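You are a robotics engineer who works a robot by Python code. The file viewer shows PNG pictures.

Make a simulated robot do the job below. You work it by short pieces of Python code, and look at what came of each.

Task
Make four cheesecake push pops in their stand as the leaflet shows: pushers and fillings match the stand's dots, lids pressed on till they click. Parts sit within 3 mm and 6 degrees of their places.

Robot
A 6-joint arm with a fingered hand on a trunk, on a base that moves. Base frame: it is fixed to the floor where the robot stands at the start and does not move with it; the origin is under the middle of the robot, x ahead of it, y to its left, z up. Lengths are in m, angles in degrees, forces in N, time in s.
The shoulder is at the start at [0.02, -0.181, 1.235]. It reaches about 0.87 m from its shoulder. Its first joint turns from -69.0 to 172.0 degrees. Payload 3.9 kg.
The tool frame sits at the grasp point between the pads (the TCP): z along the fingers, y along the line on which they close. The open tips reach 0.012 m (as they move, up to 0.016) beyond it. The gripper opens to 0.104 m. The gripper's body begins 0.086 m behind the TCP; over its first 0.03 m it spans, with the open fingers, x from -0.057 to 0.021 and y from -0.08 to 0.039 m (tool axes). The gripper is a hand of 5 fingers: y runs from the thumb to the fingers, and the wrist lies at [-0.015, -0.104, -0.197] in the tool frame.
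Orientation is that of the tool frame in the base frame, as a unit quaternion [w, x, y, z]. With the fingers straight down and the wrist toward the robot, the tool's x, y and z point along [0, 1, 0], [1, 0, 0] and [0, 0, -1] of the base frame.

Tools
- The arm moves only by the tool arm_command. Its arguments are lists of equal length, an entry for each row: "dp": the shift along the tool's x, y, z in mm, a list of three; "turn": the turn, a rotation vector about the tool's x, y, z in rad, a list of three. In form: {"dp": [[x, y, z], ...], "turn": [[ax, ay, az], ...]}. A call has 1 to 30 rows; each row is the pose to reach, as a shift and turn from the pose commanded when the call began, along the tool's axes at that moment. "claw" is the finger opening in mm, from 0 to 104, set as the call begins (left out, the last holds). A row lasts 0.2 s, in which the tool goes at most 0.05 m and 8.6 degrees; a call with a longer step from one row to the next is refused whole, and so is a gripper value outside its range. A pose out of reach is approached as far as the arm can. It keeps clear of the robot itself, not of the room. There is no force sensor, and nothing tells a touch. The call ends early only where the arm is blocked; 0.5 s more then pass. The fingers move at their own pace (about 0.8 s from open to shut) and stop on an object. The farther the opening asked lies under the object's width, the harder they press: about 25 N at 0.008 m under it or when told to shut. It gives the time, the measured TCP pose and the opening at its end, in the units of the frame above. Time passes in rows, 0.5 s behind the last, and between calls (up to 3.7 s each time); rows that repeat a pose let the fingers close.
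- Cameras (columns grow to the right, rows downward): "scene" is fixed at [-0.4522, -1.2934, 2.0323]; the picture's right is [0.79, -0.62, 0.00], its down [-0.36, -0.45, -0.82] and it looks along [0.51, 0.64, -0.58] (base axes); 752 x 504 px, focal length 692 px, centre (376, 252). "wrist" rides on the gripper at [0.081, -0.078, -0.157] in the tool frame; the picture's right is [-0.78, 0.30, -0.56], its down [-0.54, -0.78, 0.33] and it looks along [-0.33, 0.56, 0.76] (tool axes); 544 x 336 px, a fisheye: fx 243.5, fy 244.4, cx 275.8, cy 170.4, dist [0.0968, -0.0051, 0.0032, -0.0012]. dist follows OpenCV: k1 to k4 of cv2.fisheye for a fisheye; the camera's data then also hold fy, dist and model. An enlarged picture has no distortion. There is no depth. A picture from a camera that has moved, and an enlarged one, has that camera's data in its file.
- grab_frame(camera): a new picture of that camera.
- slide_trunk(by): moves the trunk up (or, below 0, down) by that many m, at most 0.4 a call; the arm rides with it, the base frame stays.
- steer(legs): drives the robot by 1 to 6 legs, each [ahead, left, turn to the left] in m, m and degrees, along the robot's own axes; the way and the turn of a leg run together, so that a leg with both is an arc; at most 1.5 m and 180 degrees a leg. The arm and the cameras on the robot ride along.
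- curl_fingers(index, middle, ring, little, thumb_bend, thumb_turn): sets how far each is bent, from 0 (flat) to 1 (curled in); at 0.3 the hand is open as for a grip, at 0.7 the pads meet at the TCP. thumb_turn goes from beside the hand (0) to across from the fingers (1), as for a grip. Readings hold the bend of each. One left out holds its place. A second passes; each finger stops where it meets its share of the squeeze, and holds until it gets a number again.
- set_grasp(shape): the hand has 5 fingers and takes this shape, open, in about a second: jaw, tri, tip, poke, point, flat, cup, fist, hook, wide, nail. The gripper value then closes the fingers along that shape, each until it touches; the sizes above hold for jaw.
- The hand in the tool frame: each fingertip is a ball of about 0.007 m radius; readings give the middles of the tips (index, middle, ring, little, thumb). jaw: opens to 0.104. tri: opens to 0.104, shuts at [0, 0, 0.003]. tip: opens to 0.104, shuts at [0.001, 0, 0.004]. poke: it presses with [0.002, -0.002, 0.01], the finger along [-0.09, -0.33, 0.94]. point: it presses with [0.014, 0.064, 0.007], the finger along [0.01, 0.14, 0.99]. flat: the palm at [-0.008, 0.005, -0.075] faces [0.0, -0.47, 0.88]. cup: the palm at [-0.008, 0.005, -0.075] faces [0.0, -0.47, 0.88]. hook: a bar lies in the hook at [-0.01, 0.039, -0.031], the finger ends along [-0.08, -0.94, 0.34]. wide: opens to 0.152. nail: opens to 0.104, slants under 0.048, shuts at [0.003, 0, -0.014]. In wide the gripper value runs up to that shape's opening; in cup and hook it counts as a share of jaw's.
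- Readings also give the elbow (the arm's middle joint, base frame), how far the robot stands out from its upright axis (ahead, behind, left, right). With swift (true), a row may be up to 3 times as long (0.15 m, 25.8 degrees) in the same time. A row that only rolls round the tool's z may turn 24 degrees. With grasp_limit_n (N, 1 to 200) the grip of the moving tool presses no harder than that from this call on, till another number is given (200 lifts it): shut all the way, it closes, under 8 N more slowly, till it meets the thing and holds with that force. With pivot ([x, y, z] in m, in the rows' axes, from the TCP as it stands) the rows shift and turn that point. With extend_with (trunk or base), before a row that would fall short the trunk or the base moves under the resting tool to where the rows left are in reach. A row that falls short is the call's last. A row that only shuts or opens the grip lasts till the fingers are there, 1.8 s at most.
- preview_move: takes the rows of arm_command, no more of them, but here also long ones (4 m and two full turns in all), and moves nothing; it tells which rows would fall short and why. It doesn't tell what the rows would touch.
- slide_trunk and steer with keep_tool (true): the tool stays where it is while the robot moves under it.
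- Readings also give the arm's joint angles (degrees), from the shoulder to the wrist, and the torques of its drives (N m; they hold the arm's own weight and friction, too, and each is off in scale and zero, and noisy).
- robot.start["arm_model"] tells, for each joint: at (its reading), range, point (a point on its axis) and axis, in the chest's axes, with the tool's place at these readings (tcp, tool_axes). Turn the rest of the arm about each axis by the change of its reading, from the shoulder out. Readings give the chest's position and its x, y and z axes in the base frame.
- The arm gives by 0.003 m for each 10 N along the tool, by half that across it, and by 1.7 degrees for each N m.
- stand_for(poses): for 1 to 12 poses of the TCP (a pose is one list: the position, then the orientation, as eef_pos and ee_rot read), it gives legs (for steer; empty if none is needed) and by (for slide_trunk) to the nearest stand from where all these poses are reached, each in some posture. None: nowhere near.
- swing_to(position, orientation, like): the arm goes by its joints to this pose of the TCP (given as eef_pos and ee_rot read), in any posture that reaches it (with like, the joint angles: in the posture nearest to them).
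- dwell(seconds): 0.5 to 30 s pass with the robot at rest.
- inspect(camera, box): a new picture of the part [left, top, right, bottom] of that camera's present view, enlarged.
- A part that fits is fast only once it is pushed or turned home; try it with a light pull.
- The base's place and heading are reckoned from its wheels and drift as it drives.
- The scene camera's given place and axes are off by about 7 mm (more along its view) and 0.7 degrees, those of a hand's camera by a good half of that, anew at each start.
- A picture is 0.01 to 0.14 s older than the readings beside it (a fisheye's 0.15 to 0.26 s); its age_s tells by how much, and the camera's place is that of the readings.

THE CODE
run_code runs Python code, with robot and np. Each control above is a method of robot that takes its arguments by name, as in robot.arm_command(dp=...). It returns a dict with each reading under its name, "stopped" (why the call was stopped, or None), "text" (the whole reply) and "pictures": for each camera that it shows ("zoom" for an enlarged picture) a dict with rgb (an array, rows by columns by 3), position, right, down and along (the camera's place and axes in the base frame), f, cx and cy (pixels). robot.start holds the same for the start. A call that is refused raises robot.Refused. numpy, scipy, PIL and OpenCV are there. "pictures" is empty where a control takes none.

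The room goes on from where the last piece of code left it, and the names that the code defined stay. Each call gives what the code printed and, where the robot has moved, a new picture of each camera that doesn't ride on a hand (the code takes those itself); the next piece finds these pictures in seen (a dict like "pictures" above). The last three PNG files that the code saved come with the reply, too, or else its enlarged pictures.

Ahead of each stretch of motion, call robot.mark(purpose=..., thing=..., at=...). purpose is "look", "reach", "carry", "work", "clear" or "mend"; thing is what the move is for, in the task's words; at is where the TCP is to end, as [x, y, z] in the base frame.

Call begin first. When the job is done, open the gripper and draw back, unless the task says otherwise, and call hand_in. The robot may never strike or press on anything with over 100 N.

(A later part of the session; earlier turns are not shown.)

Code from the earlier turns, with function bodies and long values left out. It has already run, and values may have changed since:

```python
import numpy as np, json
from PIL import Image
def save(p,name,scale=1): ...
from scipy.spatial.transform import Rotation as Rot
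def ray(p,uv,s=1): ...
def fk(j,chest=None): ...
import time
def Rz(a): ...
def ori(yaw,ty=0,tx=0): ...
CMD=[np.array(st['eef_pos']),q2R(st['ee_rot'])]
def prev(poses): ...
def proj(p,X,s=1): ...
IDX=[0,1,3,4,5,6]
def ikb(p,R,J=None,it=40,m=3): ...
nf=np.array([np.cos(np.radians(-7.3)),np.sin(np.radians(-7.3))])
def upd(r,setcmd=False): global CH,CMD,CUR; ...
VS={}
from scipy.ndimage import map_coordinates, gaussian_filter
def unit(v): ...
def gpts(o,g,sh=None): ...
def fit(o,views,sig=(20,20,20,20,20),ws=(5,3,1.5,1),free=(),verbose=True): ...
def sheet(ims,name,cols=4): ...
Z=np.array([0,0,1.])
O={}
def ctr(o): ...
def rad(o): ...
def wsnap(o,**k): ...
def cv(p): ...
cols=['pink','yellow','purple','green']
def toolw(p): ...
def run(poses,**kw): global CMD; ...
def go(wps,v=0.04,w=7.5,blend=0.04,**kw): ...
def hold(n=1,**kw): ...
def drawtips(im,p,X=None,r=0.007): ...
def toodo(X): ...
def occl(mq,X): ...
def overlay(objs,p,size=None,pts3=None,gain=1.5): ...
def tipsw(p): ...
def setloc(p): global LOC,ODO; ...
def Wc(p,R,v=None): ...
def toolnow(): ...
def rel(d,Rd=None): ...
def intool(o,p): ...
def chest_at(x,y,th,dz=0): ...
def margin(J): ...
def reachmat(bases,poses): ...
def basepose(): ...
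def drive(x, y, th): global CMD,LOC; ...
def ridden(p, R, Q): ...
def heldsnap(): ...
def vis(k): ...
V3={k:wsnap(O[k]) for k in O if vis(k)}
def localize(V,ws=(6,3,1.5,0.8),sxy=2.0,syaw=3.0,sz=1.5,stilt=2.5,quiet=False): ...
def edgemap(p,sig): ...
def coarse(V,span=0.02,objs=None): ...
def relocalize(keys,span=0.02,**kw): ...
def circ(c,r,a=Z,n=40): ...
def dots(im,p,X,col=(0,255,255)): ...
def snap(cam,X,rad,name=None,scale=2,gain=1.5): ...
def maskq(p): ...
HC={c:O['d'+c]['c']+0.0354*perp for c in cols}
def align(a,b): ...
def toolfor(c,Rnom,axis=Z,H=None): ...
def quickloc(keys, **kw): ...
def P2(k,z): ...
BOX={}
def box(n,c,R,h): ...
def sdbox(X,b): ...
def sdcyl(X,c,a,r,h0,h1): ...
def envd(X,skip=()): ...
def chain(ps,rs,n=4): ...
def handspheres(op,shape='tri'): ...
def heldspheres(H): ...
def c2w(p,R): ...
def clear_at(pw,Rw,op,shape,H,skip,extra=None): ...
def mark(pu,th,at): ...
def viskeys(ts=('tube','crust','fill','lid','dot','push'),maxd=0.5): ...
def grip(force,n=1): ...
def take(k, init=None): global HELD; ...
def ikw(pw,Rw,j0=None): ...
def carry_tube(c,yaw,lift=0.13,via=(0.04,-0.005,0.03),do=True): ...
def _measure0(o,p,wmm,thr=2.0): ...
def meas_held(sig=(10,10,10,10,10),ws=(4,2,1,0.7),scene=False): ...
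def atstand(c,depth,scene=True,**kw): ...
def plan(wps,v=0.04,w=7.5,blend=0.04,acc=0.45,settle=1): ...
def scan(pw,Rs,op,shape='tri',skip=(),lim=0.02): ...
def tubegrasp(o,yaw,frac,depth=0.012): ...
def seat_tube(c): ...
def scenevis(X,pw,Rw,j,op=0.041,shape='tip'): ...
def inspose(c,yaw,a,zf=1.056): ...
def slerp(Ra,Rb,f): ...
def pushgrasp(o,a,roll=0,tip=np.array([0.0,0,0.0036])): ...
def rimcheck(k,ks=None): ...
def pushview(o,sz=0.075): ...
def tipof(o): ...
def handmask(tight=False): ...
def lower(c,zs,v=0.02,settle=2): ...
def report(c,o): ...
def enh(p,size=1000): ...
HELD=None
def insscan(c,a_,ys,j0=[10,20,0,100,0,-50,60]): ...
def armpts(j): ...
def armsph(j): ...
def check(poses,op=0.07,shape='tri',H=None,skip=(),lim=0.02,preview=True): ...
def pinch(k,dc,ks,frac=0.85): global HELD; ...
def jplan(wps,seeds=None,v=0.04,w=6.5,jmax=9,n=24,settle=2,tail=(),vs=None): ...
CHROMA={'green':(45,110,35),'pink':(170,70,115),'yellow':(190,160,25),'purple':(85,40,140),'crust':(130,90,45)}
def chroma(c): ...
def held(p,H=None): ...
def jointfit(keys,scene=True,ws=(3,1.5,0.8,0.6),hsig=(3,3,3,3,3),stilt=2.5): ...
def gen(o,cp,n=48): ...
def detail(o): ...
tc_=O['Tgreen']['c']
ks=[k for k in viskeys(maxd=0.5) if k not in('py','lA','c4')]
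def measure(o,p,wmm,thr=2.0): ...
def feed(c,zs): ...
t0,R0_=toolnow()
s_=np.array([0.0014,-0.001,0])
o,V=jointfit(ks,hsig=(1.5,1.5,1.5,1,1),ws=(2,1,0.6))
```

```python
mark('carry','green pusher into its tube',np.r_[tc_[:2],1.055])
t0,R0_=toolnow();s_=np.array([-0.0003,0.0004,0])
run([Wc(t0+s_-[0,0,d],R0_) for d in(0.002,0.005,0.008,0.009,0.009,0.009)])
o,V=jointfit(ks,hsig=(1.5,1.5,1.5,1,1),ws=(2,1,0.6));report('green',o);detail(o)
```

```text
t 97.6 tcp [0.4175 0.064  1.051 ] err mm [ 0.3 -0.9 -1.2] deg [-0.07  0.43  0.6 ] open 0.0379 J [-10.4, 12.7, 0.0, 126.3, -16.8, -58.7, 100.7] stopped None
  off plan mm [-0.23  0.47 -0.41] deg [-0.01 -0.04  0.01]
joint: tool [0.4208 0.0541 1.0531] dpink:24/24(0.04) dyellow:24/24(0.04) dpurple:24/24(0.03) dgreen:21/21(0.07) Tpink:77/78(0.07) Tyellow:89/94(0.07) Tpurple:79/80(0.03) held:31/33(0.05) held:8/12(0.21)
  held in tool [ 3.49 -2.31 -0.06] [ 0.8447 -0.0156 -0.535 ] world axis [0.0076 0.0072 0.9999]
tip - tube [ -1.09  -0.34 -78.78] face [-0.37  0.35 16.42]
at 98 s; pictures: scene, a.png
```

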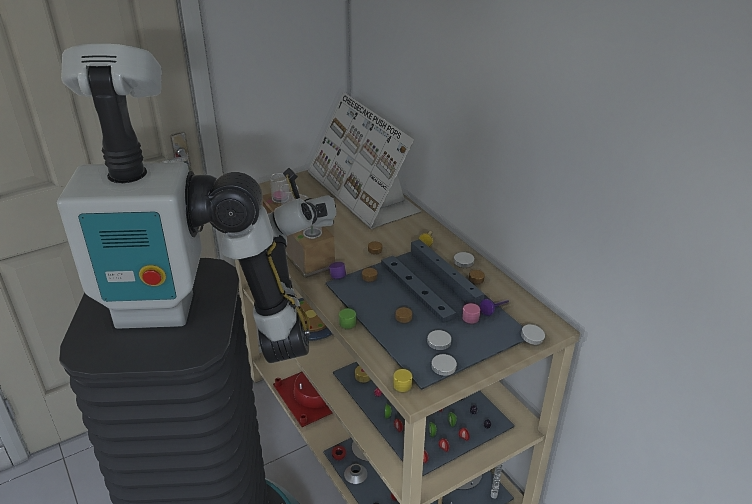

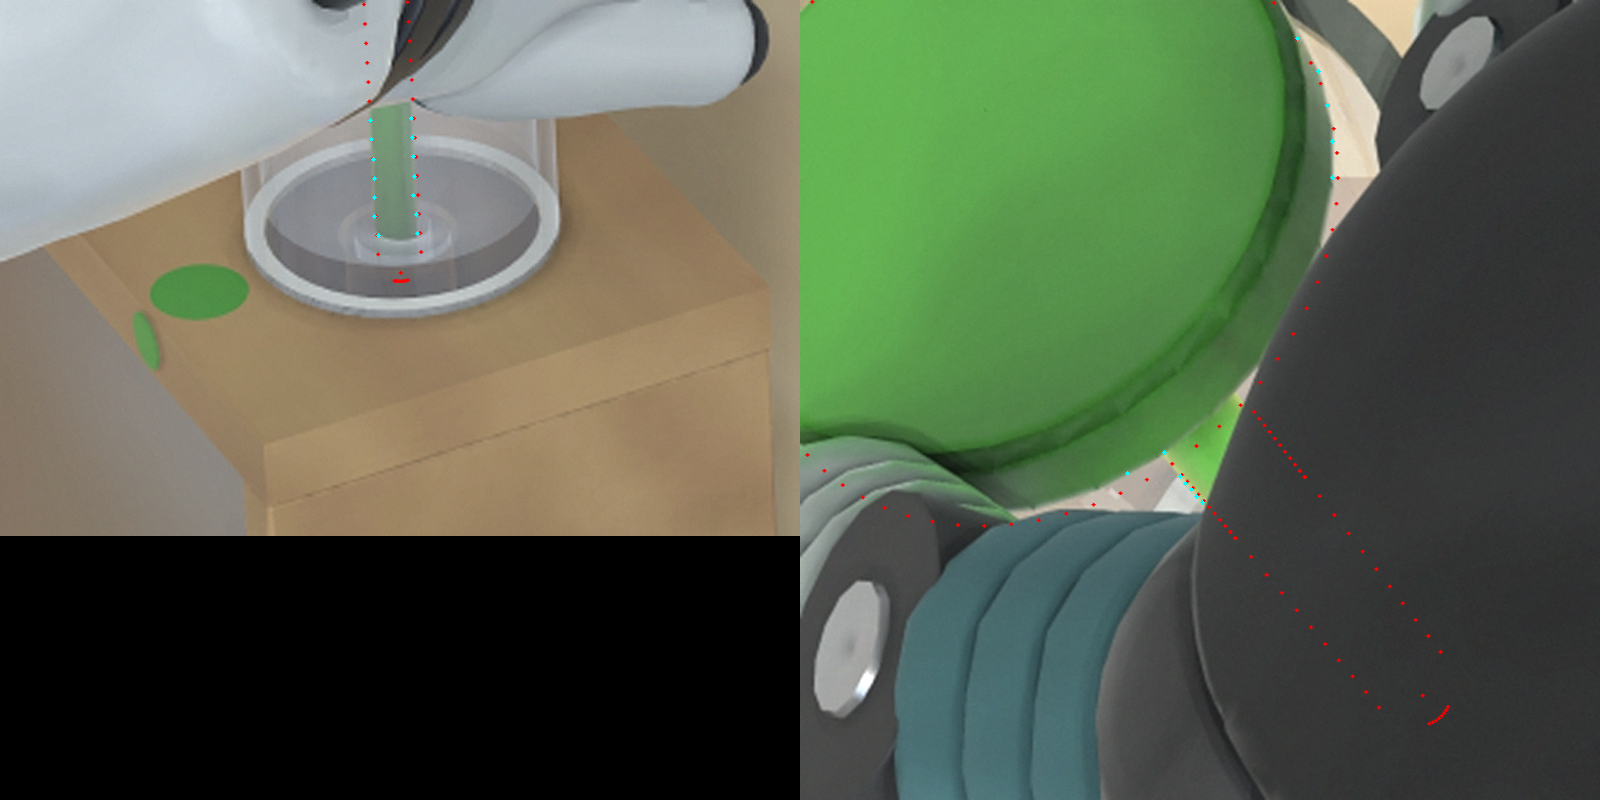

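```python
hold(1,claw=54);HELD=None;print(CUR['fingertips'])
t0,R0_=toolnow();pw=snap('wrist',t0+R0_@[0,0.0,-0.02],0.062);ps_=snap('scene',HC['green']+[0,0,0.02],0.05)
Image.fromarray(overlay([],pw,1400,gain=1.9)).save('a.png');Image.fromarray(overlay([],ps_,800,gain=1.6)).save('b.png');PW=pw
```

```text
t 99.0 tcp [0.4174 0.064  1.051 ] err mm [ 0.2 -0.9 -1.2] deg [-0.1   0.47  0.54] open 0.0543 J [-10.4, 12.7, 0.0, 126.3, -16.7, -58.7, 100.7] stopped None
[[0.0, 0.0339, 0.0047], [-0.0094, -0.0037, -0.0482], [-0.0252, -0.0073, -0.0557], [-0.036, -0.0085, -0.0651], [0.0007, -0.0351, 0.003]]
at 99 s; pictures: scene, a.png, b.png
```

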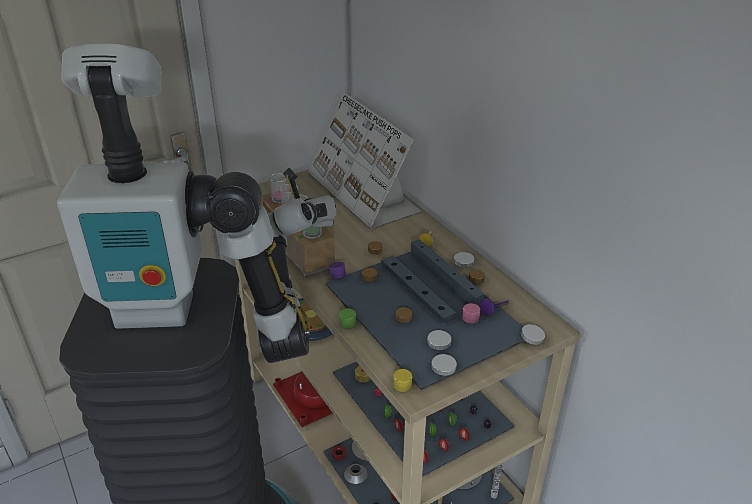

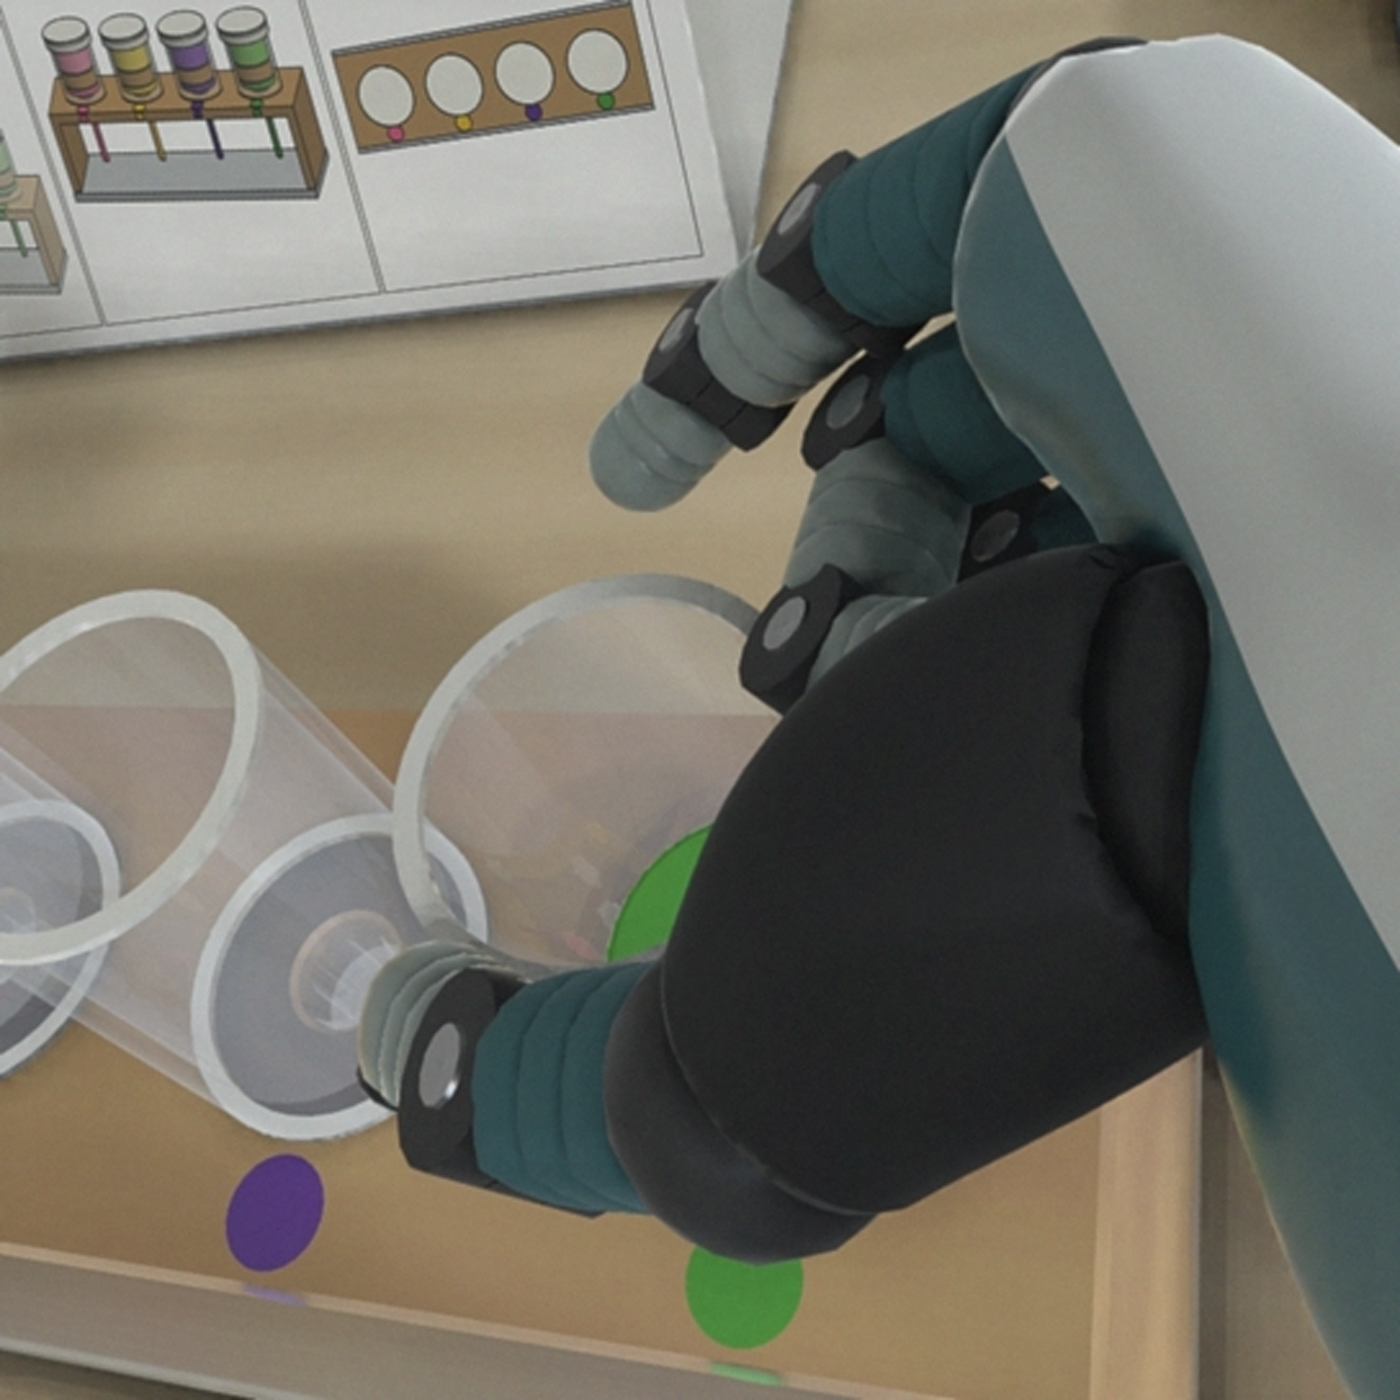

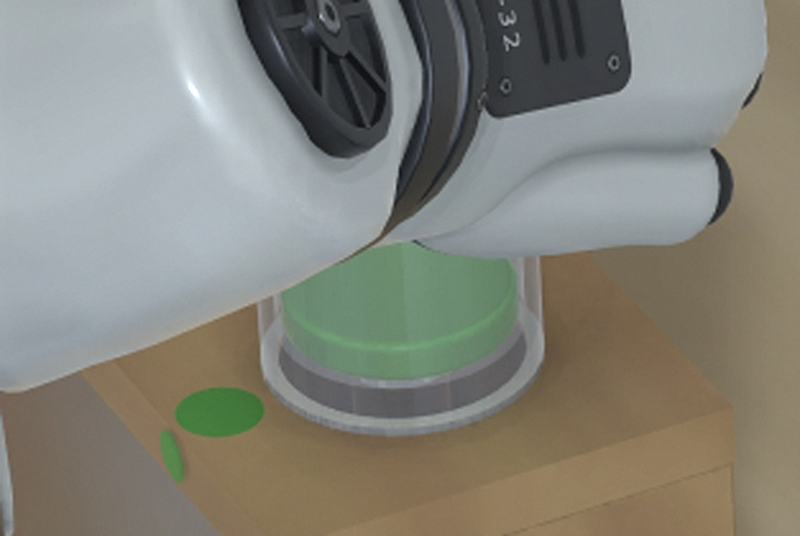

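```python
t,R=toolw(PW);s_=1400/PW['rgb'].shape[1]
def onx(uv,x):
    o,d=ray(cv(PW),uv,s_);o=R.T@(o-t);d=R.T@d;return np.round((o+d*(x-o[0])/d[0])*1000,1)
for n,uv,x in [('thumbIP',(440,1066),0.0095),('idxDIP',(678,328),0.0095),('idxPIP',(797,207),0.0135),('midDIP',(785,630),-0.001),('midPIP',(848,400),-0.0005),('ringPIP',(995,535),-0.0185),('thumbMCP',(735,1130),0.0)]: print(n,onx(uv,x),onx(uv,x+0.002))
```

```text
thumbIP [  9.5 -43.2 -17.6] [ 11.5 -44.1 -21.7]
idxDIP [  9.5  40.4 -11.9] [ 11.5  37.1 -16.1]
idxPIP [ 13.5  42.5 -36.8] [ 15.5  39.  -40.5]
midDIP [ -1.    1.4 -34. ] [  1.   -0.5 -37.1]
midPIP [ -0.5  28.1 -34.2] [  1.5  25.5 -37.3]
ringPIP [-18.5  21.  -39.1] [-16.5  19.1 -41.5]
thumbMCP [  0.  -44.9 -47.5] [  2.  -45.7 -50.3]
at 99 s; pictures: none, as the robot has not moved
```

```python
def handspheres(op,shape='tri'):
    y=op/2+0.0072;S=[];N=[]
    def add(n,l): S.extend(l);N.extend([n]*len(l))
    for n,x,xk in [('index',0.009 if shape=='tri' else 0.0,0.012 if shape=='tri' else 0.007)]+([('middle',-0.0088,-0.009)] if shape=='tri' else []):
        add(n,chain([(x,y,0.0045),(x*0.7+xk*0.3,0.013+0.82*y,-0.012),(xk,0.027+0.48*y,-0.037),(xk,0.03,-0.075)],[0.007,0.0092,0.0102,0.011]))
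    add('thumb',chain([(0,-y-0.0005,0.003),(0,-0.0165-0.78*y,-0.018),(0,-0.03-0.45*y,-0.048),(0,-0.04,-0.09)],[0.0078,0.0112,0.012,0.019])+[np.array([0,-y-0.004,0.007,0.005])])
    for x,dz,dy in [(-0.026,-0.040,-0.003),(-0.041,-0.047,-0.002)]+([] if shape=='tri' else [(-0.009,-0.034,0.001)]): add('curled',chain([(x,-0.006,dz-0.016),(x,dy,dz),(x,dy+0.026,dz),(x,0.03,-0.075)],[0.007,0.0095,0.010,0.011],3))
    for x in(-0.04,-0.017,0.005): add('palm',chain([(x,0.025,-0.083),(x,-0.045,-0.115)],[0.017,0.02],4))
    add('wrist',chain([(-0.015,-0.05,-0.13),(-0.015,-0.104,-0.197)],[0.04,0.05],3));add('cam',[np.array([0.081,-0.078,-0.165,0.023])])
    return np.array(S),N
O['py']['col']='yellow';O['pv']['col']='purple'
O['py']=fit(O['py'],VS['py'],ws=(2,1,0.7));O['pv']=fit(O['pv'],VS['pv'],ws=(2,1,0.7))
def scan(pw,Rs,op,shape='tri',skip=(),lim=0.02,j0=None):
    for nm,(p_,R) in Rs.items():
        d=clear_at(p_ if p_ is not None else pw,R,op,shape,None,skip);j,e=ikw(p_ if p_ is not None else pw,R,j0)
        print(nm,np.round(j[IDX]).astype(int),round(e),{k:'%.0f %s'%(v[0]*1000,v[1]) for k,v in d.items() if v[0]<lim})
scan(None,{(a_,r_):pushgrasp(O['py'],a_,r_) for a_ in(58,62,66,70) for r_ in(-10,0,10)},0.054,'tip',skip=('py',),lim=0.02,j0=[35,28,0,40,-20,-56,110])
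insscan('yellow',64,(-45,-30,-15,0,15,30,45,60,75,90,105,120),j0=[50,0,0,60,0,-90,-40])
```

```text
py [ 0.7154 -0.0867  0.8915] axis [-0.764 -0.579  0.283] inl ['32/66 0.42', '58/82 0.20', '84/94 0.15', '36/100 0.07', '73/88 0.11'] {}
pv [ 0.6323 -0.409   0.8922] axis [-0.955 -0.054  0.29 ] inl ['83/88 0.14', '80/90 0.14', '73/88 0.29', '30/102 0.31'] {}
(58, -10) [ 46  25  18 -36 -55 111] 0 {'table': '13 thumb', 'highbar': '6 curled'}
(58, 0) [ 50  27  15 -25 -55 106] 0 {'table': '20 thumb', 'highbar': '7 curled'}
(58, 10) [ 55  29   8 -14 -53 102] 3 {'table': '14 index', 'highbar': '6 curled'}
(62, -10) [ 54  24   3 -41 -52 113] 4 {'table': '13 thumb', 'highbar': '8 curled'}
(62, 0) [ 55  26   6 -27 -53 105] 6 {'table': '20 thumb', 'highbar': '9 curled'}
(62, 10) [ 56  29   9 -14 -56  99] 11 {'table': '14 index', 'highbar': '10 curled'}
(66, -10) [ 55  24   4 -40 -54 110] 12 {'table': '13 thumb', 'highbar': '10 curled'}
(66, 0) [ 56  26   6 -27 -56 103] 14 {'table': '20 thumb', 'highbar': '12 curled'}
(66, 10) [ 57  29   8 -14 -58  97] 19 {'table': '14 index', 'highbar': '13 curled'}
(70, -10) [ 55  24   4 -39 -56 107] 20 {'table': '13 thumb', 'highbar': '13 curled'}
(70, 0) [ 57  26   6 -27 -58 100] 22 {'table': '20 thumb', 'highbar': '14 curled'}
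(70, 10) [ 57  29   8 -14 -60  95] 27 {'table': '14 index', 'highbar': '15 curled'}
yellow 64 -45 [  75   -7    2  -36 -115   74] 113 [  82   -7    2  -41 -115   65] 116 {} arm 134 lo [32. 31. 32.] hi [36. 43. 25.]
yellow 64 -30 [  73  -10    2  -48 -112   63] 94 [  80  -10    2  -52 -115   55] 86 {} arm 135 lo [32. 31. 32.] hi [36. 42. 29.]
yellow 64 -15 [  71  -12    2  -57 -106   54] 69 [  78  -12    2  -60 -112   47] 58 {} arm 136 lo [31. 30. 31.] hi [35. 42. 25.]
yellow 64 0 [  68  -13    2  -65 -100   47] 41 [  76  -14    2  -66 -106   39] 28 {} arm 139 lo [31. 30. 29.] hi [35. 41. 21.]
yellow 64 15 [ 66 -14   2 -72 -94  42] 10 [  68  -15   15  -73 -101   27] 0 {} arm 142 lo [30. 29. 23.] hi [34. 35. 15.]
yellow 64 30 [ 47 -16  37 -80 -86  20] 0 [ 51 -17  48 -80 -90   6] 0 {'Tpink': '11 index'} arm 152 lo [30. 29. 18.] hi [34. 31.  8.]
yellow 64 45 [ 35 -17  59 -81 -72   4] 0 [ 41 -20  67 -78 -77 -10] 0 {'Tpink': '9 index'} arm 164 lo [30. 29. 15.] hi [33. 29.  3.]
yellow 64 60 [ 26 -18  75 -74 -58 -12] 0 [ 33 -21  83 -69 -66 -27] 0 {'Tpink': '8 index', 'Tpurple': '9 thumb'} arm 165 lo [30. 28. 15.] hi [33. 30.  4.]
yellow 64 75 [ 19 -18  88 -58 -48 -33] 0 [ 27 -21  96 -53 -59 -47] 0 {'Tpink': '9 index', 'Tpurple': '7 thumb'} arm 149 lo [30. 29. 14.] hi [33. 28.  3.]
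yellow 64 90 [ 15 -15  99 -32 -46 -58] 0 [ 24 -18 107 -30 -61 -67] 0 {'Tpink': '11 index', 'Tpurple': '7 thumb'} arm 123 lo [30. 29. 14.] hi [33. 29.  3.]
yellow 64 105 [ 13  -7 108  -5 -51 -77] 0 [ 22  -8 116  -6 -68 -78] 0 {'Tpurple': '8 thumb'} arm 96 lo [ 14.  -1. -12.] hi [30. 10. -6.]
yellow 64 120 [ 11   5 112  21 -55 -87] 0 [ 20   6 119  19 -71 -81] 0 {'Tpurple': '10 thumb'} arm 77 lo [  5. -12. -26.] hi [ 17.  -5. -27.]
at 99 s; pictures: none, as the robot has not moved
```

```python
def pushgrasp(o,a,roll=0,off=0,lat=0,tip=np.array([0.0,0,0.0036])):
    s=-o['a'];h=unit(np.cross(Z,s));dn=np.cross(h,s);dn=dn if dn[2]<0 else -dn
    Rr=Rot.from_rotvec(s*np.radians(roll)).as_matrix();dn=Rr@dn
    z=np.cos(np.radians(abs(a)))*s+np.sin(np.radians(abs(a)))*dn
    x=np.sign(a)*(np.sin(np.radians(abs(a)))*s-np.cos(np.radians(abs(a)))*dn);R=np.c_[x,np.cross(z,x),z]
    return o['c']+s*0.0038-dn*off+R[:,1]*lat-R@tip,R
out=[]
for a_ in(-60,-50,50,60):
  for off in(0,0.002,0.004):
    best=None
    for r_ in(-36,-32,-28,-24,-20,20,24,28,32,36):
      for lat in(-0.002,0,0.002):
        p_,R=pushgrasp(O['pv'],a_,r_,off,lat);d=clear_at(p_,R,0.047,'tip',None,('pv','table'));m=min(v[0] for v in d.values())
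        if best is None or m>best[0]: best=(m,r_,lat,{k:'%.1f %s'%(v[0]*1000,v[1]) for k,v in d.items() if v[0]<0.012})
    print(a_,off,best[1:])
p_=snap('scene',O['pv']['c']+[0.01,0.01,0],0.04);im=overlay([O['pv']],p_,1200)
def boxpts(b):
    c,R,h=b;L=[]
    for i in range(3):
        for s1 in(-1,1):
            for s2 in(-1,1):
                for t in np.linspace(-1,1,int(h[i]*1000)):
                    v=np.zeros(3);v[i]=t;v[(i+1)%3]=s1;v[(i+2)%3]=s2;L.append(c+R@(v*h))
    return np.array(L)
dots(im,p_,boxpts(BOX['highbar']));dots(im,p_,boxpts(BOX['mat']),(255,255,0));Image.fromarray(im).save('a.png')
p_=V3['pv'];im=overlay([O['pv']],p_,900);dots(im,p_,boxpts(BOX['highbar']));Image.fromarray(im).save('b.png')
```

```text
-60 0 (24, -0.002, {'mat': '-1.9 thumb', 'highbar': '-2.7 index'})
-60 0.002 (24, -0.002, {'mat': '-0.1 thumb', 'highbar': '-1.6 index'})
-60 0.004 (28, -0.002, {'mat': '-0.6 thumb', 'highbar': '0.6 index'})
-50 0 (24, -0.002, {'mat': '-1.7 thumb', 'highbar': '-2.9 index'})
-50 0.002 (24, -0.002, {'mat': '0.0 thumb', 'highbar': '-1.9 index'})
-50 0.004 (28, -0.002, {'mat': '-0.5 thumb', 'highbar': '0.5 index'})
50 0 (28, 0.002, {'mat': '-2.0 index', 'highbar': '-3.4 thumb', 'fp': '7.6 curled'})
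50 0.002 (32, 0.002, {'mat': '-2.2 index', 'highbar': '-1.6 thumb', 'fp': '9.2 curled'})
50 0.004 (32, 0.002, {'mat': '-0.6 index', 'highbar': '-0.6 thumb', 'fp': '11.2 curled'})
60 0 (28, 0.002, {'mat': '-2.0 index', 'highbar': '-3.4 thumb'})
60 0.002 (32, 0.002, {'mat': '-2.2 index', 'highbar': '-1.7 thumb'})
60 0.004 (32, 0.002, {'mat': '-0.6 index', 'highbar': '-0.7 thumb'})
at 99 s; pictures: a.png, b.png
```

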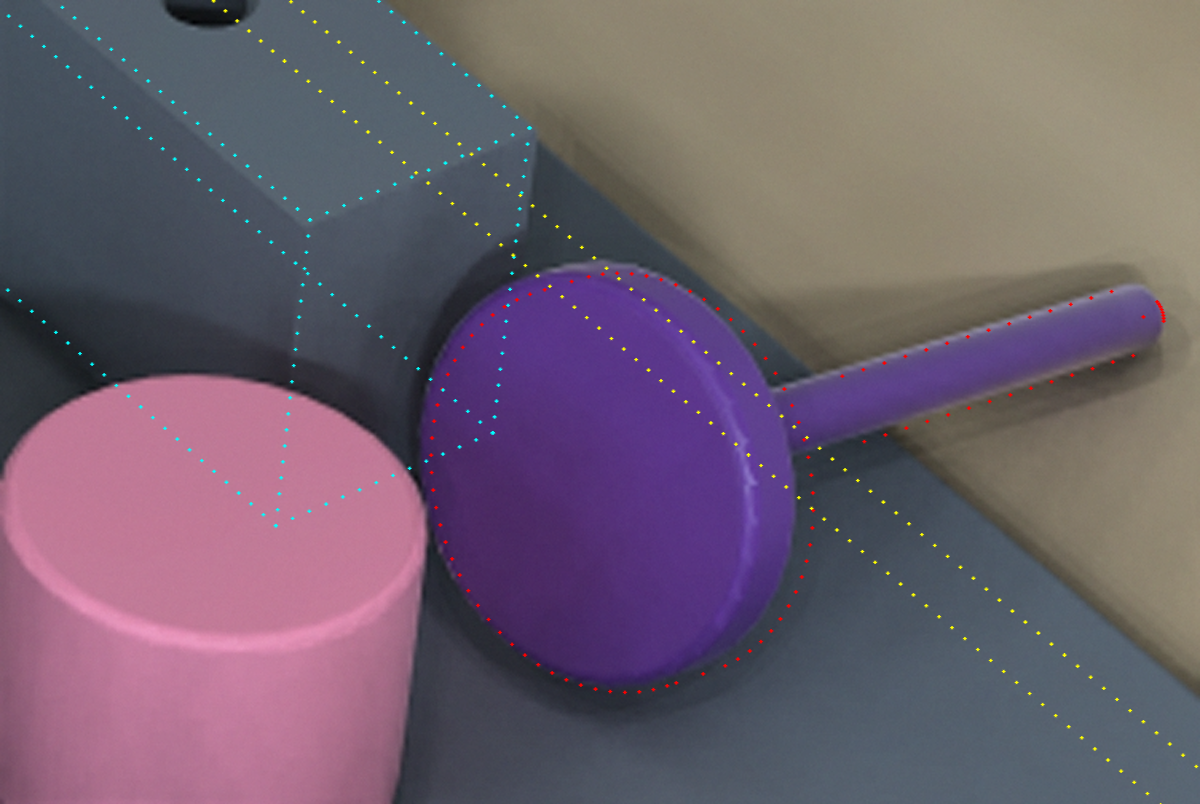

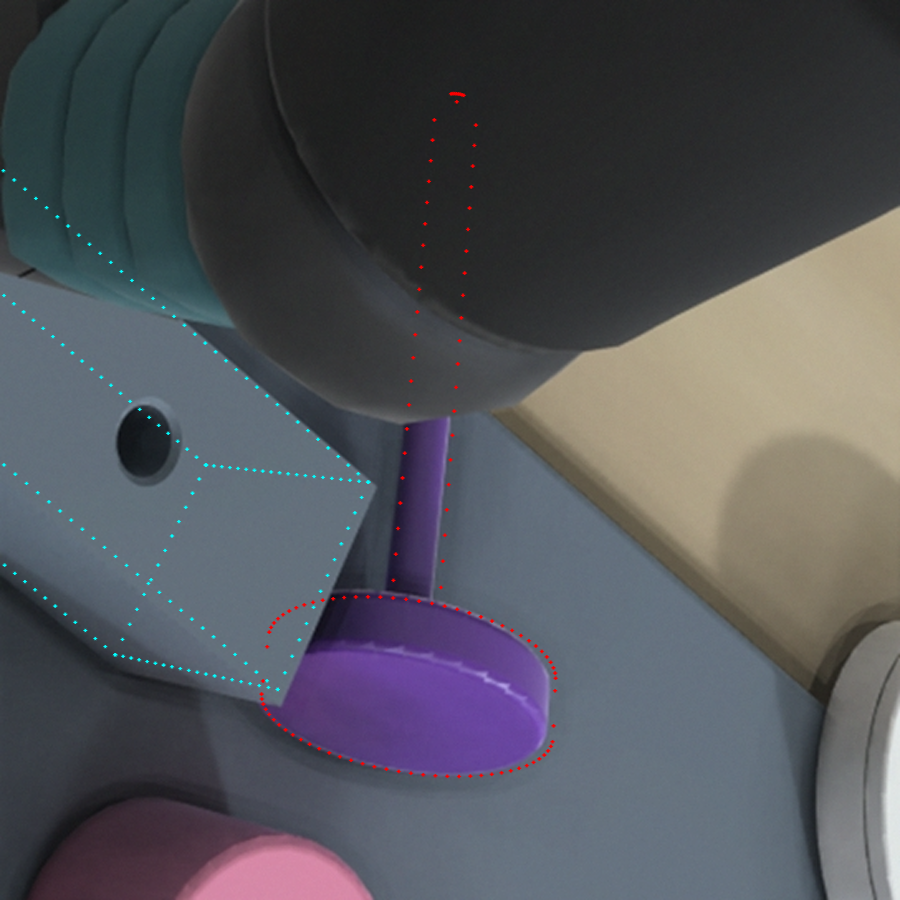

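```python
for k in('pv','py'):
    sv=snap('scene',ctr(O[k]),0.07);o_=fit(O[k],[sv],sig=(3,3,0.2,3,0.3),ws=(4,2,1,0.7));print(k,'moved',(o_['c']-O[k]['c'])*1000);O[k]=o_
def reach2(bases,poses,seeds,dz=0):
    P=np.array([p for p,R in poses]);RR=np.array([R for p,R in poses]);pp=[];rr=[]
    for b in bases:
        c=chest_at(*b,dz);pp.append((P-c[0])@c[1]);rr.append(c[1].T@RR)
    J,e=ikb(np.concatenate(pp),np.concatenate(rr),J=np.tile(np.array(seeds,float),(len(bases),1)),it=40,m=0)
    m=np.minimum(margin(J),np.maximum(J[:,0]-8,J[:,1]-2))
    return np.where(e<0.001,m,-50).reshape(len(bases),len(poses)),J.reshape(len(bases),len(poses),6)
def search(bases,tasks,dz=0):
    allp=[p for k in tasks for alt,sd in tasks[k] for p in alt];sds=[sd for k in tasks for alt,sd in tasks[k] for p in alt]
    Mg,_=reach2(bases,allp,sds,dz);out={};i=0
    for k in tasks:
        n=len(tasks[k]);m=len(tasks[k][0][0]);out[k]=Mg[:,i:i+m*n].reshape(len(bases),n,m).min(2);i+=m*n
    return out
def updown(p,R,zs): return [(p+[0,0,z],R) for z in zs]
T={}
T['py+']=[(updown(*pushgrasp(O['py'],56),(0,0.06)),[35,28,40,-20,-56,110])]
pv2=dict(O['pv']);pv2['a']=Rz(14)@pv2['a'];pv2['c']=tipof(O['pv'])+pv2['a']*0.0952
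T['pv+']=[(updown(*pushgrasp(pv2,58),(0,0.06)),[-5,50,70,10,-78,130])]
T['pv-']=[(updown(*pushgrasp(pv2,-56),(0,0.06)),[10,50,50,80,-70,-80])]
for c in('yellow','purple'):
    T['P+'+c]=[(updown(*inspose(c,y,57),(0,0.095)),[30,-10,70,-60,-60,-10]) for y in(15,30,45,60,75,90,105)]
T['P-purple']=[(updown(*inspose('purple',y,-56),(0,0.095)),[10,10,110,0,-60,70]) for y in(-30,-15,0,15,30,45)]
YW=list(range(-30,121,15))
for c in cols: T['T'+c]=[(updown(HC[c],ori(y),(0.08,0.125)),[25,5,90,y-40,-90,0]) for y in YW]
for k in ['c1','c2','c3','c4','fv','fp','fg','fy','lA','lB','lC','lD']: T[k]=[(updown(O[k]['c'],ori(y),(0,0.1)),[15,25,80,y-20,-70,0]) for y in range(-45,106,15)]
bases=[(x,y,t) for x in(-0.16,-0.12,-0.08,-0.05,-0.02) for y in(-0.32,-0.26,-0.2,-0.14,-0.08,-0.02,0.04,0.1) for t in(15,22,30,38,46,54,62) if (np.array([0.2625,-0.5323])-[x,y])@nf>0.315]
t=time.time();RS=search(bases,T);print(time.time()-t,len(bases))
def top(RS,bases,want,also=(),n=6):
    m=np.array([RS[k].max(1) for k in want]).T
    for i in np.argsort(-m.min(1))[:n]: print(bases[i],dict(zip(want,np.round(m[i]).astype(int).tolist())),'|',{k:int(RS[k][i].max()) for k in also if RS[k][i].max()>0})
rest=['Tpink','Tyellow','Tpurple','Tgreen','c1','c2','c3','c4','fv','fp','fg','fy','lA','lB','lC','lD']
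top(RS,bases,['py+','P+yellow','pv+','P+purple'],rest);print();top(RS,bases,['py+','P+yellow'],rest,3);print();top(RS,bases,['pv-','P-purple'],rest,3)
```

```text
pv [ 0.6323 -0.4069  0.8922] axis [-0.957 -0.034  0.289] inl ['87/90 0.07'] {}
pv moved [-0.0416  2.0525  0.0083]
py [ 0.7157 -0.0855  0.8916] axis [-0.767 -0.577  0.282] inl ['45/66 0.09'] {}
py moved [0.2588 1.2008 0.012 ]
48.01633143424988 266
(-0.08, -0.02, 38) {'py+': 7, 'P+yellow': 1, 'pv+': 33, 'P+purple': -4} | {'Tpink': 13, 'Tyellow': 10, 'Tpurple': 9, 'Tgreen': 14, 'c2': 43, 'c3': 26, 'fv': 30}
(-0.08, 0.04, 38) {'py+': 15, 'P+yellow': -4, 'pv+': 20, 'P+purple': -7} | {'Tpink': 12, 'Tyellow': 11, 'Tpurple': 12, 'Tgreen': 24, 'c2': 40, 'c3': 33, 'fv': 34}
(-0.02, -0.02, 38) {'py+': 20, 'P+yellow': -50, 'pv+': -50, 'P+purple': -50} | {'Tpink': 6, 'Tyellow': 5, 'Tpurple': 4, 'Tgreen': 10, 'c2': 35, 'c3': 27, 'c4': 35, 'fv': 20, 'lA': 22}
(-0.02, -0.02, 46) {'py+': 28, 'P+yellow': -9, 'pv+': -50, 'P+purple': -50} | {'Tpink': 10, 'Tyellow': 7, 'Tpurple': 11, 'Tgreen': 15, 'c2': 10, 'c3': 41, 'c4': 41, 'fv': 6, 'lA': 33}
(-0.02, -0.02, 54) {'py+': 32, 'P+yellow': 1, 'pv+': -50, 'P+purple': 1} | {'Tpink': 11, 'Tyellow': 12, 'Tpurple': 18, 'c3': 45, 'fv': 4, 'lA': 36}
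(-0.02, -0.02, 62) {'py+': -50, 'P+yellow': 8, 'pv+': -50, 'P+purple': 6} | {'Tpink': 16, 'Tyellow': 23, 'c3': 17}

(-0.12, -0.02, 62) {'py+': 24, 'P+yellow': 16} | {'Tpink': 23, 'Tyellow': 33, 'Tpurple': 10, 'c3': 37}
(-0.12, -0.08, 62) {'py+': 15, 'P+yellow': 19} | {'Tpink': 21, 'Tyellow': 24, 'Tpurple': 34, 'c3': 43, 'fv': 14}
(-0.12, 0.04, 54) {'py+': 15, 'P+yellow': 14} | {'Tpink': 19, 'Tyellow': 31, 'Tpurple': 37, 'c3': 44}

(-0.08, -0.32, 54) {'pv-': 33, 'P-purple': 28} | {'Tyellow': 13, 'Tpurple': 22, 'Tgreen': 17, 'c1': 16, 'c2': 23, 'c3': 12, 'c4': 18, 'fv': 19, 'fp': 37, 'fg': 11}
(-0.08, -0.32, 46) {'pv-': 27, 'P-purple': 24} | {'Tpurple': 15, 'Tgreen': 15, 'c1': 36, 'c2': 21, 'fv': 21, 'fp': 44, 'fg': 15, 'lB': 11, 'lC': 43}
(-0.05, -0.26, 46) {'pv-': 36, 'P-purple': 22} | {'Tyellow': 13, 'Tpurple': 13, 'Tgreen': 11, 'c1': 12, 'c2': 19, 'c3': 30, 'c4': 31, 'fv': 13, 'fp': 33, 'fg': 6}
at 99 s; pictures: 574_zoom.png, 575_zoom.png
```

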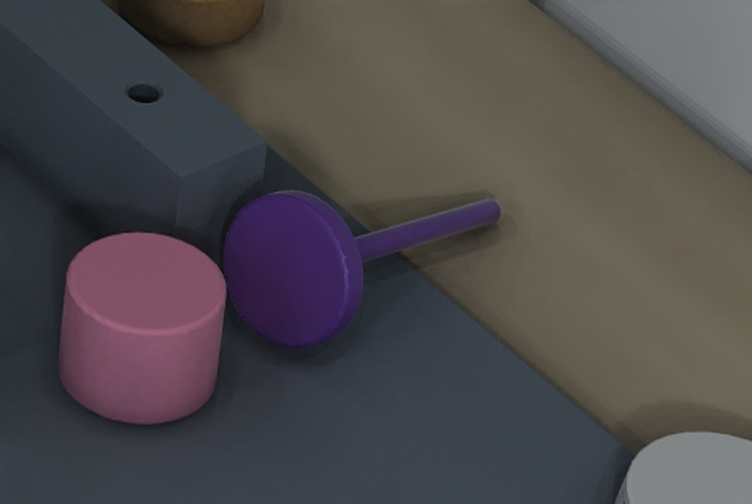

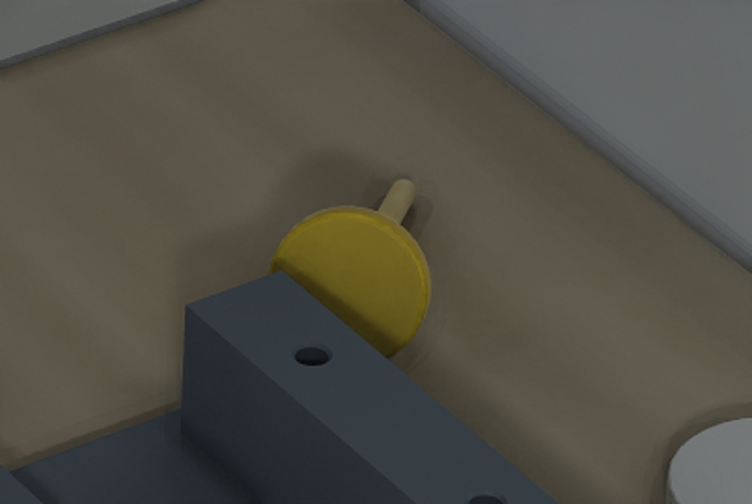

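```python
gp,gR=pushgrasp(O['py'],56);hov=gp+[0,0,0.045]-gR[:,2]*0.005
t0,R0_=toolnow()
ps=jplan([Wc(t0+[0.005,-0.003,0.04],R0_,0.025),Wc(hov+[-0.02,0,0.05],gR),Wc(hov,gR,0.025)],seeds=[None,[35,28,0,45,-20,-60,110],None]);check(ps+[Wc(gp,gR)],0.054,'tip',lim=0.025)
def jrows(js):
    jn=np.array(CUR['joint angles'],float);off=fk(jn)[0]-CMD[0];out=[]
    for a_,b_ in zip(js[:-1],js[1:]):
        n=int(np.ceil(abs(b_-a_).max()/22))
        for t in np.linspace(0,1,n+1)[1:]: p,R,_=fk(a_*(1-t)+b_*t);out.append((p-off,R))
    return out
jg=ikw(hov,gR,[35,28,0,45,-20,-60,110])[0];jn=np.array(CUR['joint angles'],float)
for yaw in(20,30,45,60,75):
    p_,R=inspose('yellow',yaw,56);j1,e=ikw(p_+[0,0,0.095],R,[40,-15,0,60,-75,-80,10]);j2,e2=ikw(p_,R,j1)
    rows=jrows([jn,jg,j1,j2]);print(yaw,np.round(j1[IDX]),np.round(j2[IDX]),round(e),round(e2),len(rows),prev(rows).split('\n')[0][:200])
    print('   ',{k:'%.0f %s'%(v[0]*1000,v[1]) for k,v in clear_at(p_,R,0.054,'tip',None,(),armsph(j2)).items() if v[0]<0.025})
```

```text
rows 18 ik err 0.0 margin 2 max step [ 6.  3. 19.  6. 13.  6.] end [ 46.  27.  22. -23. -57. 107.]
  near: {'table': '20mm thumb r17', 'highbar': '5mm curled r17', 'py': '6mm thumb r17', 'Tgreen': '11mm thumb r0'}
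   every row is in reach
20 [ 59. -16.  39. -72. -98.  17.] [ 55. -15.  28. -71. -92.  30.] 0 0 9 every row is in reach
    {'Tpink': '17 index', 'Tyellow': '7 index'}
30 [ 51. -17.  54. -74. -91.   5.] [ 45. -16.  45. -74. -85.  18.] 0 0 10 every row is in reach
    {'Tpink': '15 index', 'Tyellow': '7 index', 'Tpurple': '23 thumb'}
45 [ 42. -19.  71. -71. -80. -11.] [ 35. -17.  64. -73. -73.   1.] 0 0 11 would fall short: row 10, 11 (row 10: the arm would meet the robot's body; short by 0.022 m and 5.0 degrees; another posture of the arm reaches the last pose; with extend_with the robot looks for a pl
    {'Tpink': '12 index', 'Tyellow': '7 index', 'Tpurple': '15 thumb'}
60 [ 35. -20.  85. -61. -71. -28.] [ 27. -18.  78. -64. -62. -16.] 0 0 11 would fall short: row 10, 11 (row 10: the arm would meet the robot's body; short by 0.043 m and 11.0 degrees; another posture of the arm reaches the last pose; with extend_with the robot looks for a p
    {'Tpink': '10 index', 'Tyellow': '7 index', 'Tpurple': '9 thumb'}
75 [ 31. -19.  97. -45. -68. -47.] [ 22. -17.  91. -47. -56. -37.] 0 0 12 would fall short: row 11, 12 (row 11: the arm would meet the robot's body; short by 0.044 m and 13.0 degrees; another posture of the arm reaches the last pose; with extend_with the robot looks for a p
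    {'Tpink': '10 index', 'Tyellow': '7 index', 'Tpurple': '7 thumb'}
at 99 s; pictures: scene
```

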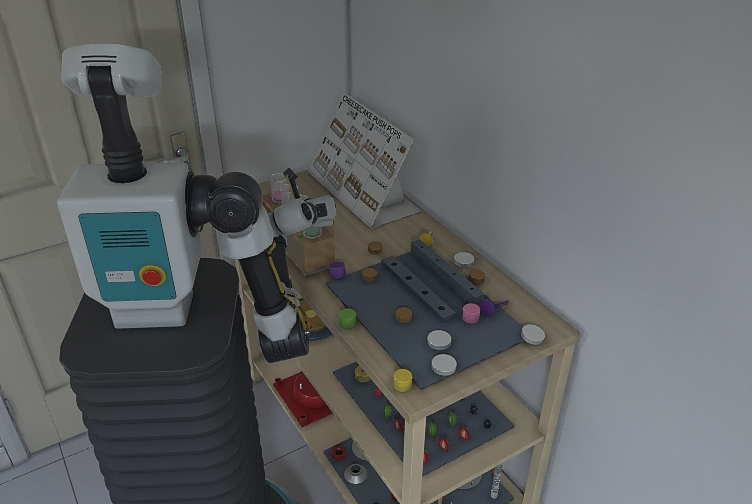

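```python
ps=jplan([Wc(t0+[0.005,-0.003,0.04],R0_,0.025),Wc(hov+[-0.02,0,0.05],gR),Wc(hov,gR,0.025)],seeds=[None,[35,28,0,45,-20,-60,110],None]);check(ps,0.054,'tip',lim=0.025)
mark('reach','yellow pusher',gp);run(ps)
ks=[k for k in viskeys() if k[0] not in 'Tdp'];print(ks);V=quickloc(ks)
w=robot.grab_frame(camera='wrist')['pictures']['wrist'];save(w,'w.png',2)
def refit(k,**kw):
    vs=[wsnap(O[k]),snap('scene',ctr(O[k]),rad(O[k])+0.01)];o_=fit(O[k],vs,**{**dict(sig=(3,3,1,3,3),ws=(3,1.5,0.8)),**kw});print(k,'moved',np.round((o_['c']-O[k]['c'])*1000,2));O[k]=o_
    sheet([overlay([o_],vs[1],980),overlay([o_],vs[0],660)],'b.png',2)
refit('py')
```

```text
rows 17 ik err 0.0 margin 13 max step [5. 3. 9. 2. 7. 1.] end [ 40.  29.  41. -17. -70. 101.]
  near: {'Tgreen': '11mm thumb r0'}
   every row is in reach
t 103.1 tcp [ 0.7169 -0.0708  0.9423] err mm [ 2.  -1.  -0.5] deg [0.04 0.42 0.23] open 0.0543 J [39.8, 29.1, 0.0, 41.8, -16.5, -70.6, 100.5] stopped None
['fp']
loc shift mm [-1.   0.7 -0.2] mrad [ 0.4  0.2 -0.5] tool [ 0.717  -0.0836  0.9424] fp:35/35
  off plan mm [ 0.52  1.27 -1.32] deg [-0.08  0.25 -0.14]
py [ 0.7147 -0.0857  0.8923] axis [-0.767 -0.574  0.288] inl ['92/104 0.08', '38/64 0.33'] {}
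py moved [-0.96 -0.2   0.76]
at 103 s; pictures: scene, w.png, b.png
```

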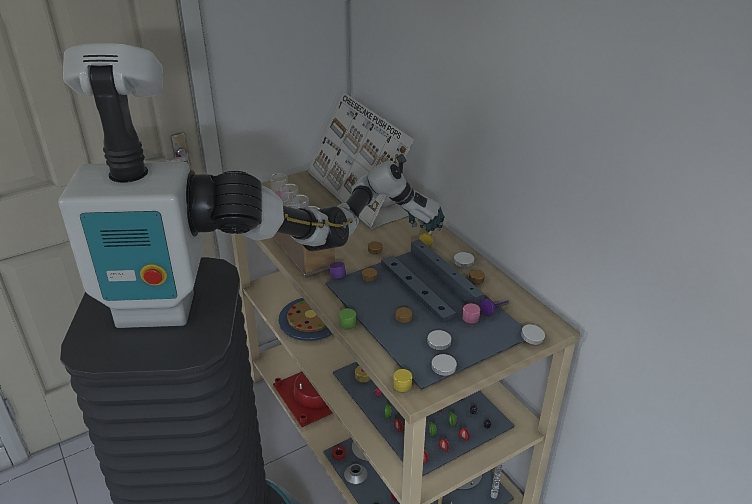

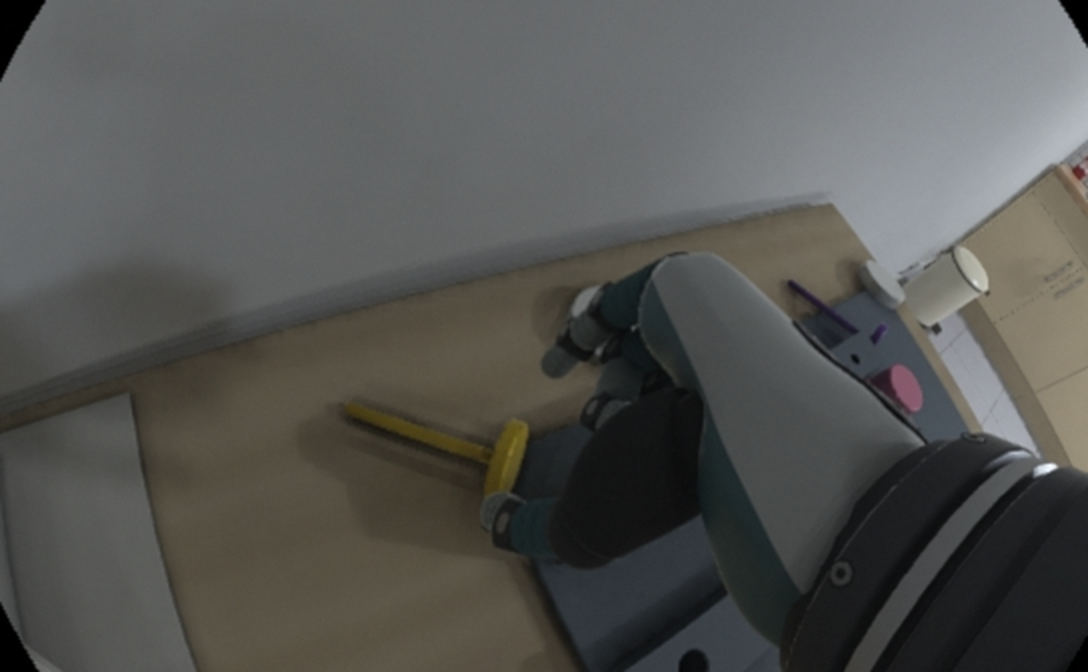

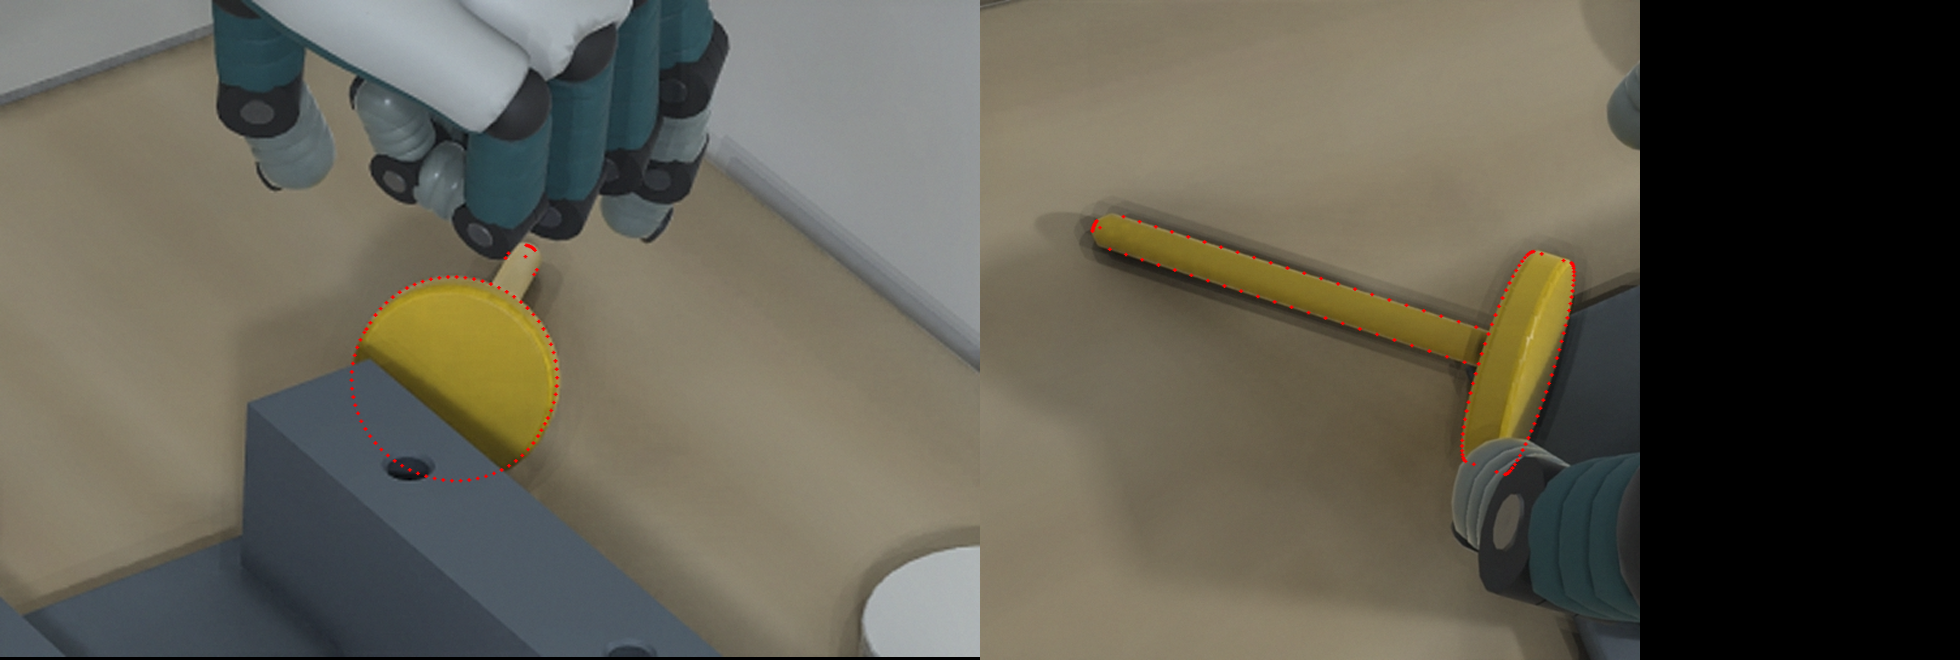

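```python
O['py']['c'][2]=0.8917
V=quickloc(['py','fp']);t,R=toolw(V['py'])
p_=snap('scene',t+[-0.02,-0.01,0.0],0.065);im=overlay([],p_,1400,gain=1.7);S,N=handspheres(0.054,'tip')
for s_,n in zip(S,N):
    if n in('curled','index','thumb') and s_[2]>-0.062: drawtips(im,p_,[t+R@s_[:3]],s_[3])
Image.fromarray(im).save('a.png');PS=p_
```

```text
loc shift mm [-0.9  0.9 -0.7] mrad [-0.6  0.6 -0.4] tool [ 0.7171 -0.0836  0.9419] py:90/92 fp:35/35
  off plan mm [ 0.06  0.03 -0.46] deg [-0.06  0.03  0.  ]
at 103 s; pictures: a.png
```

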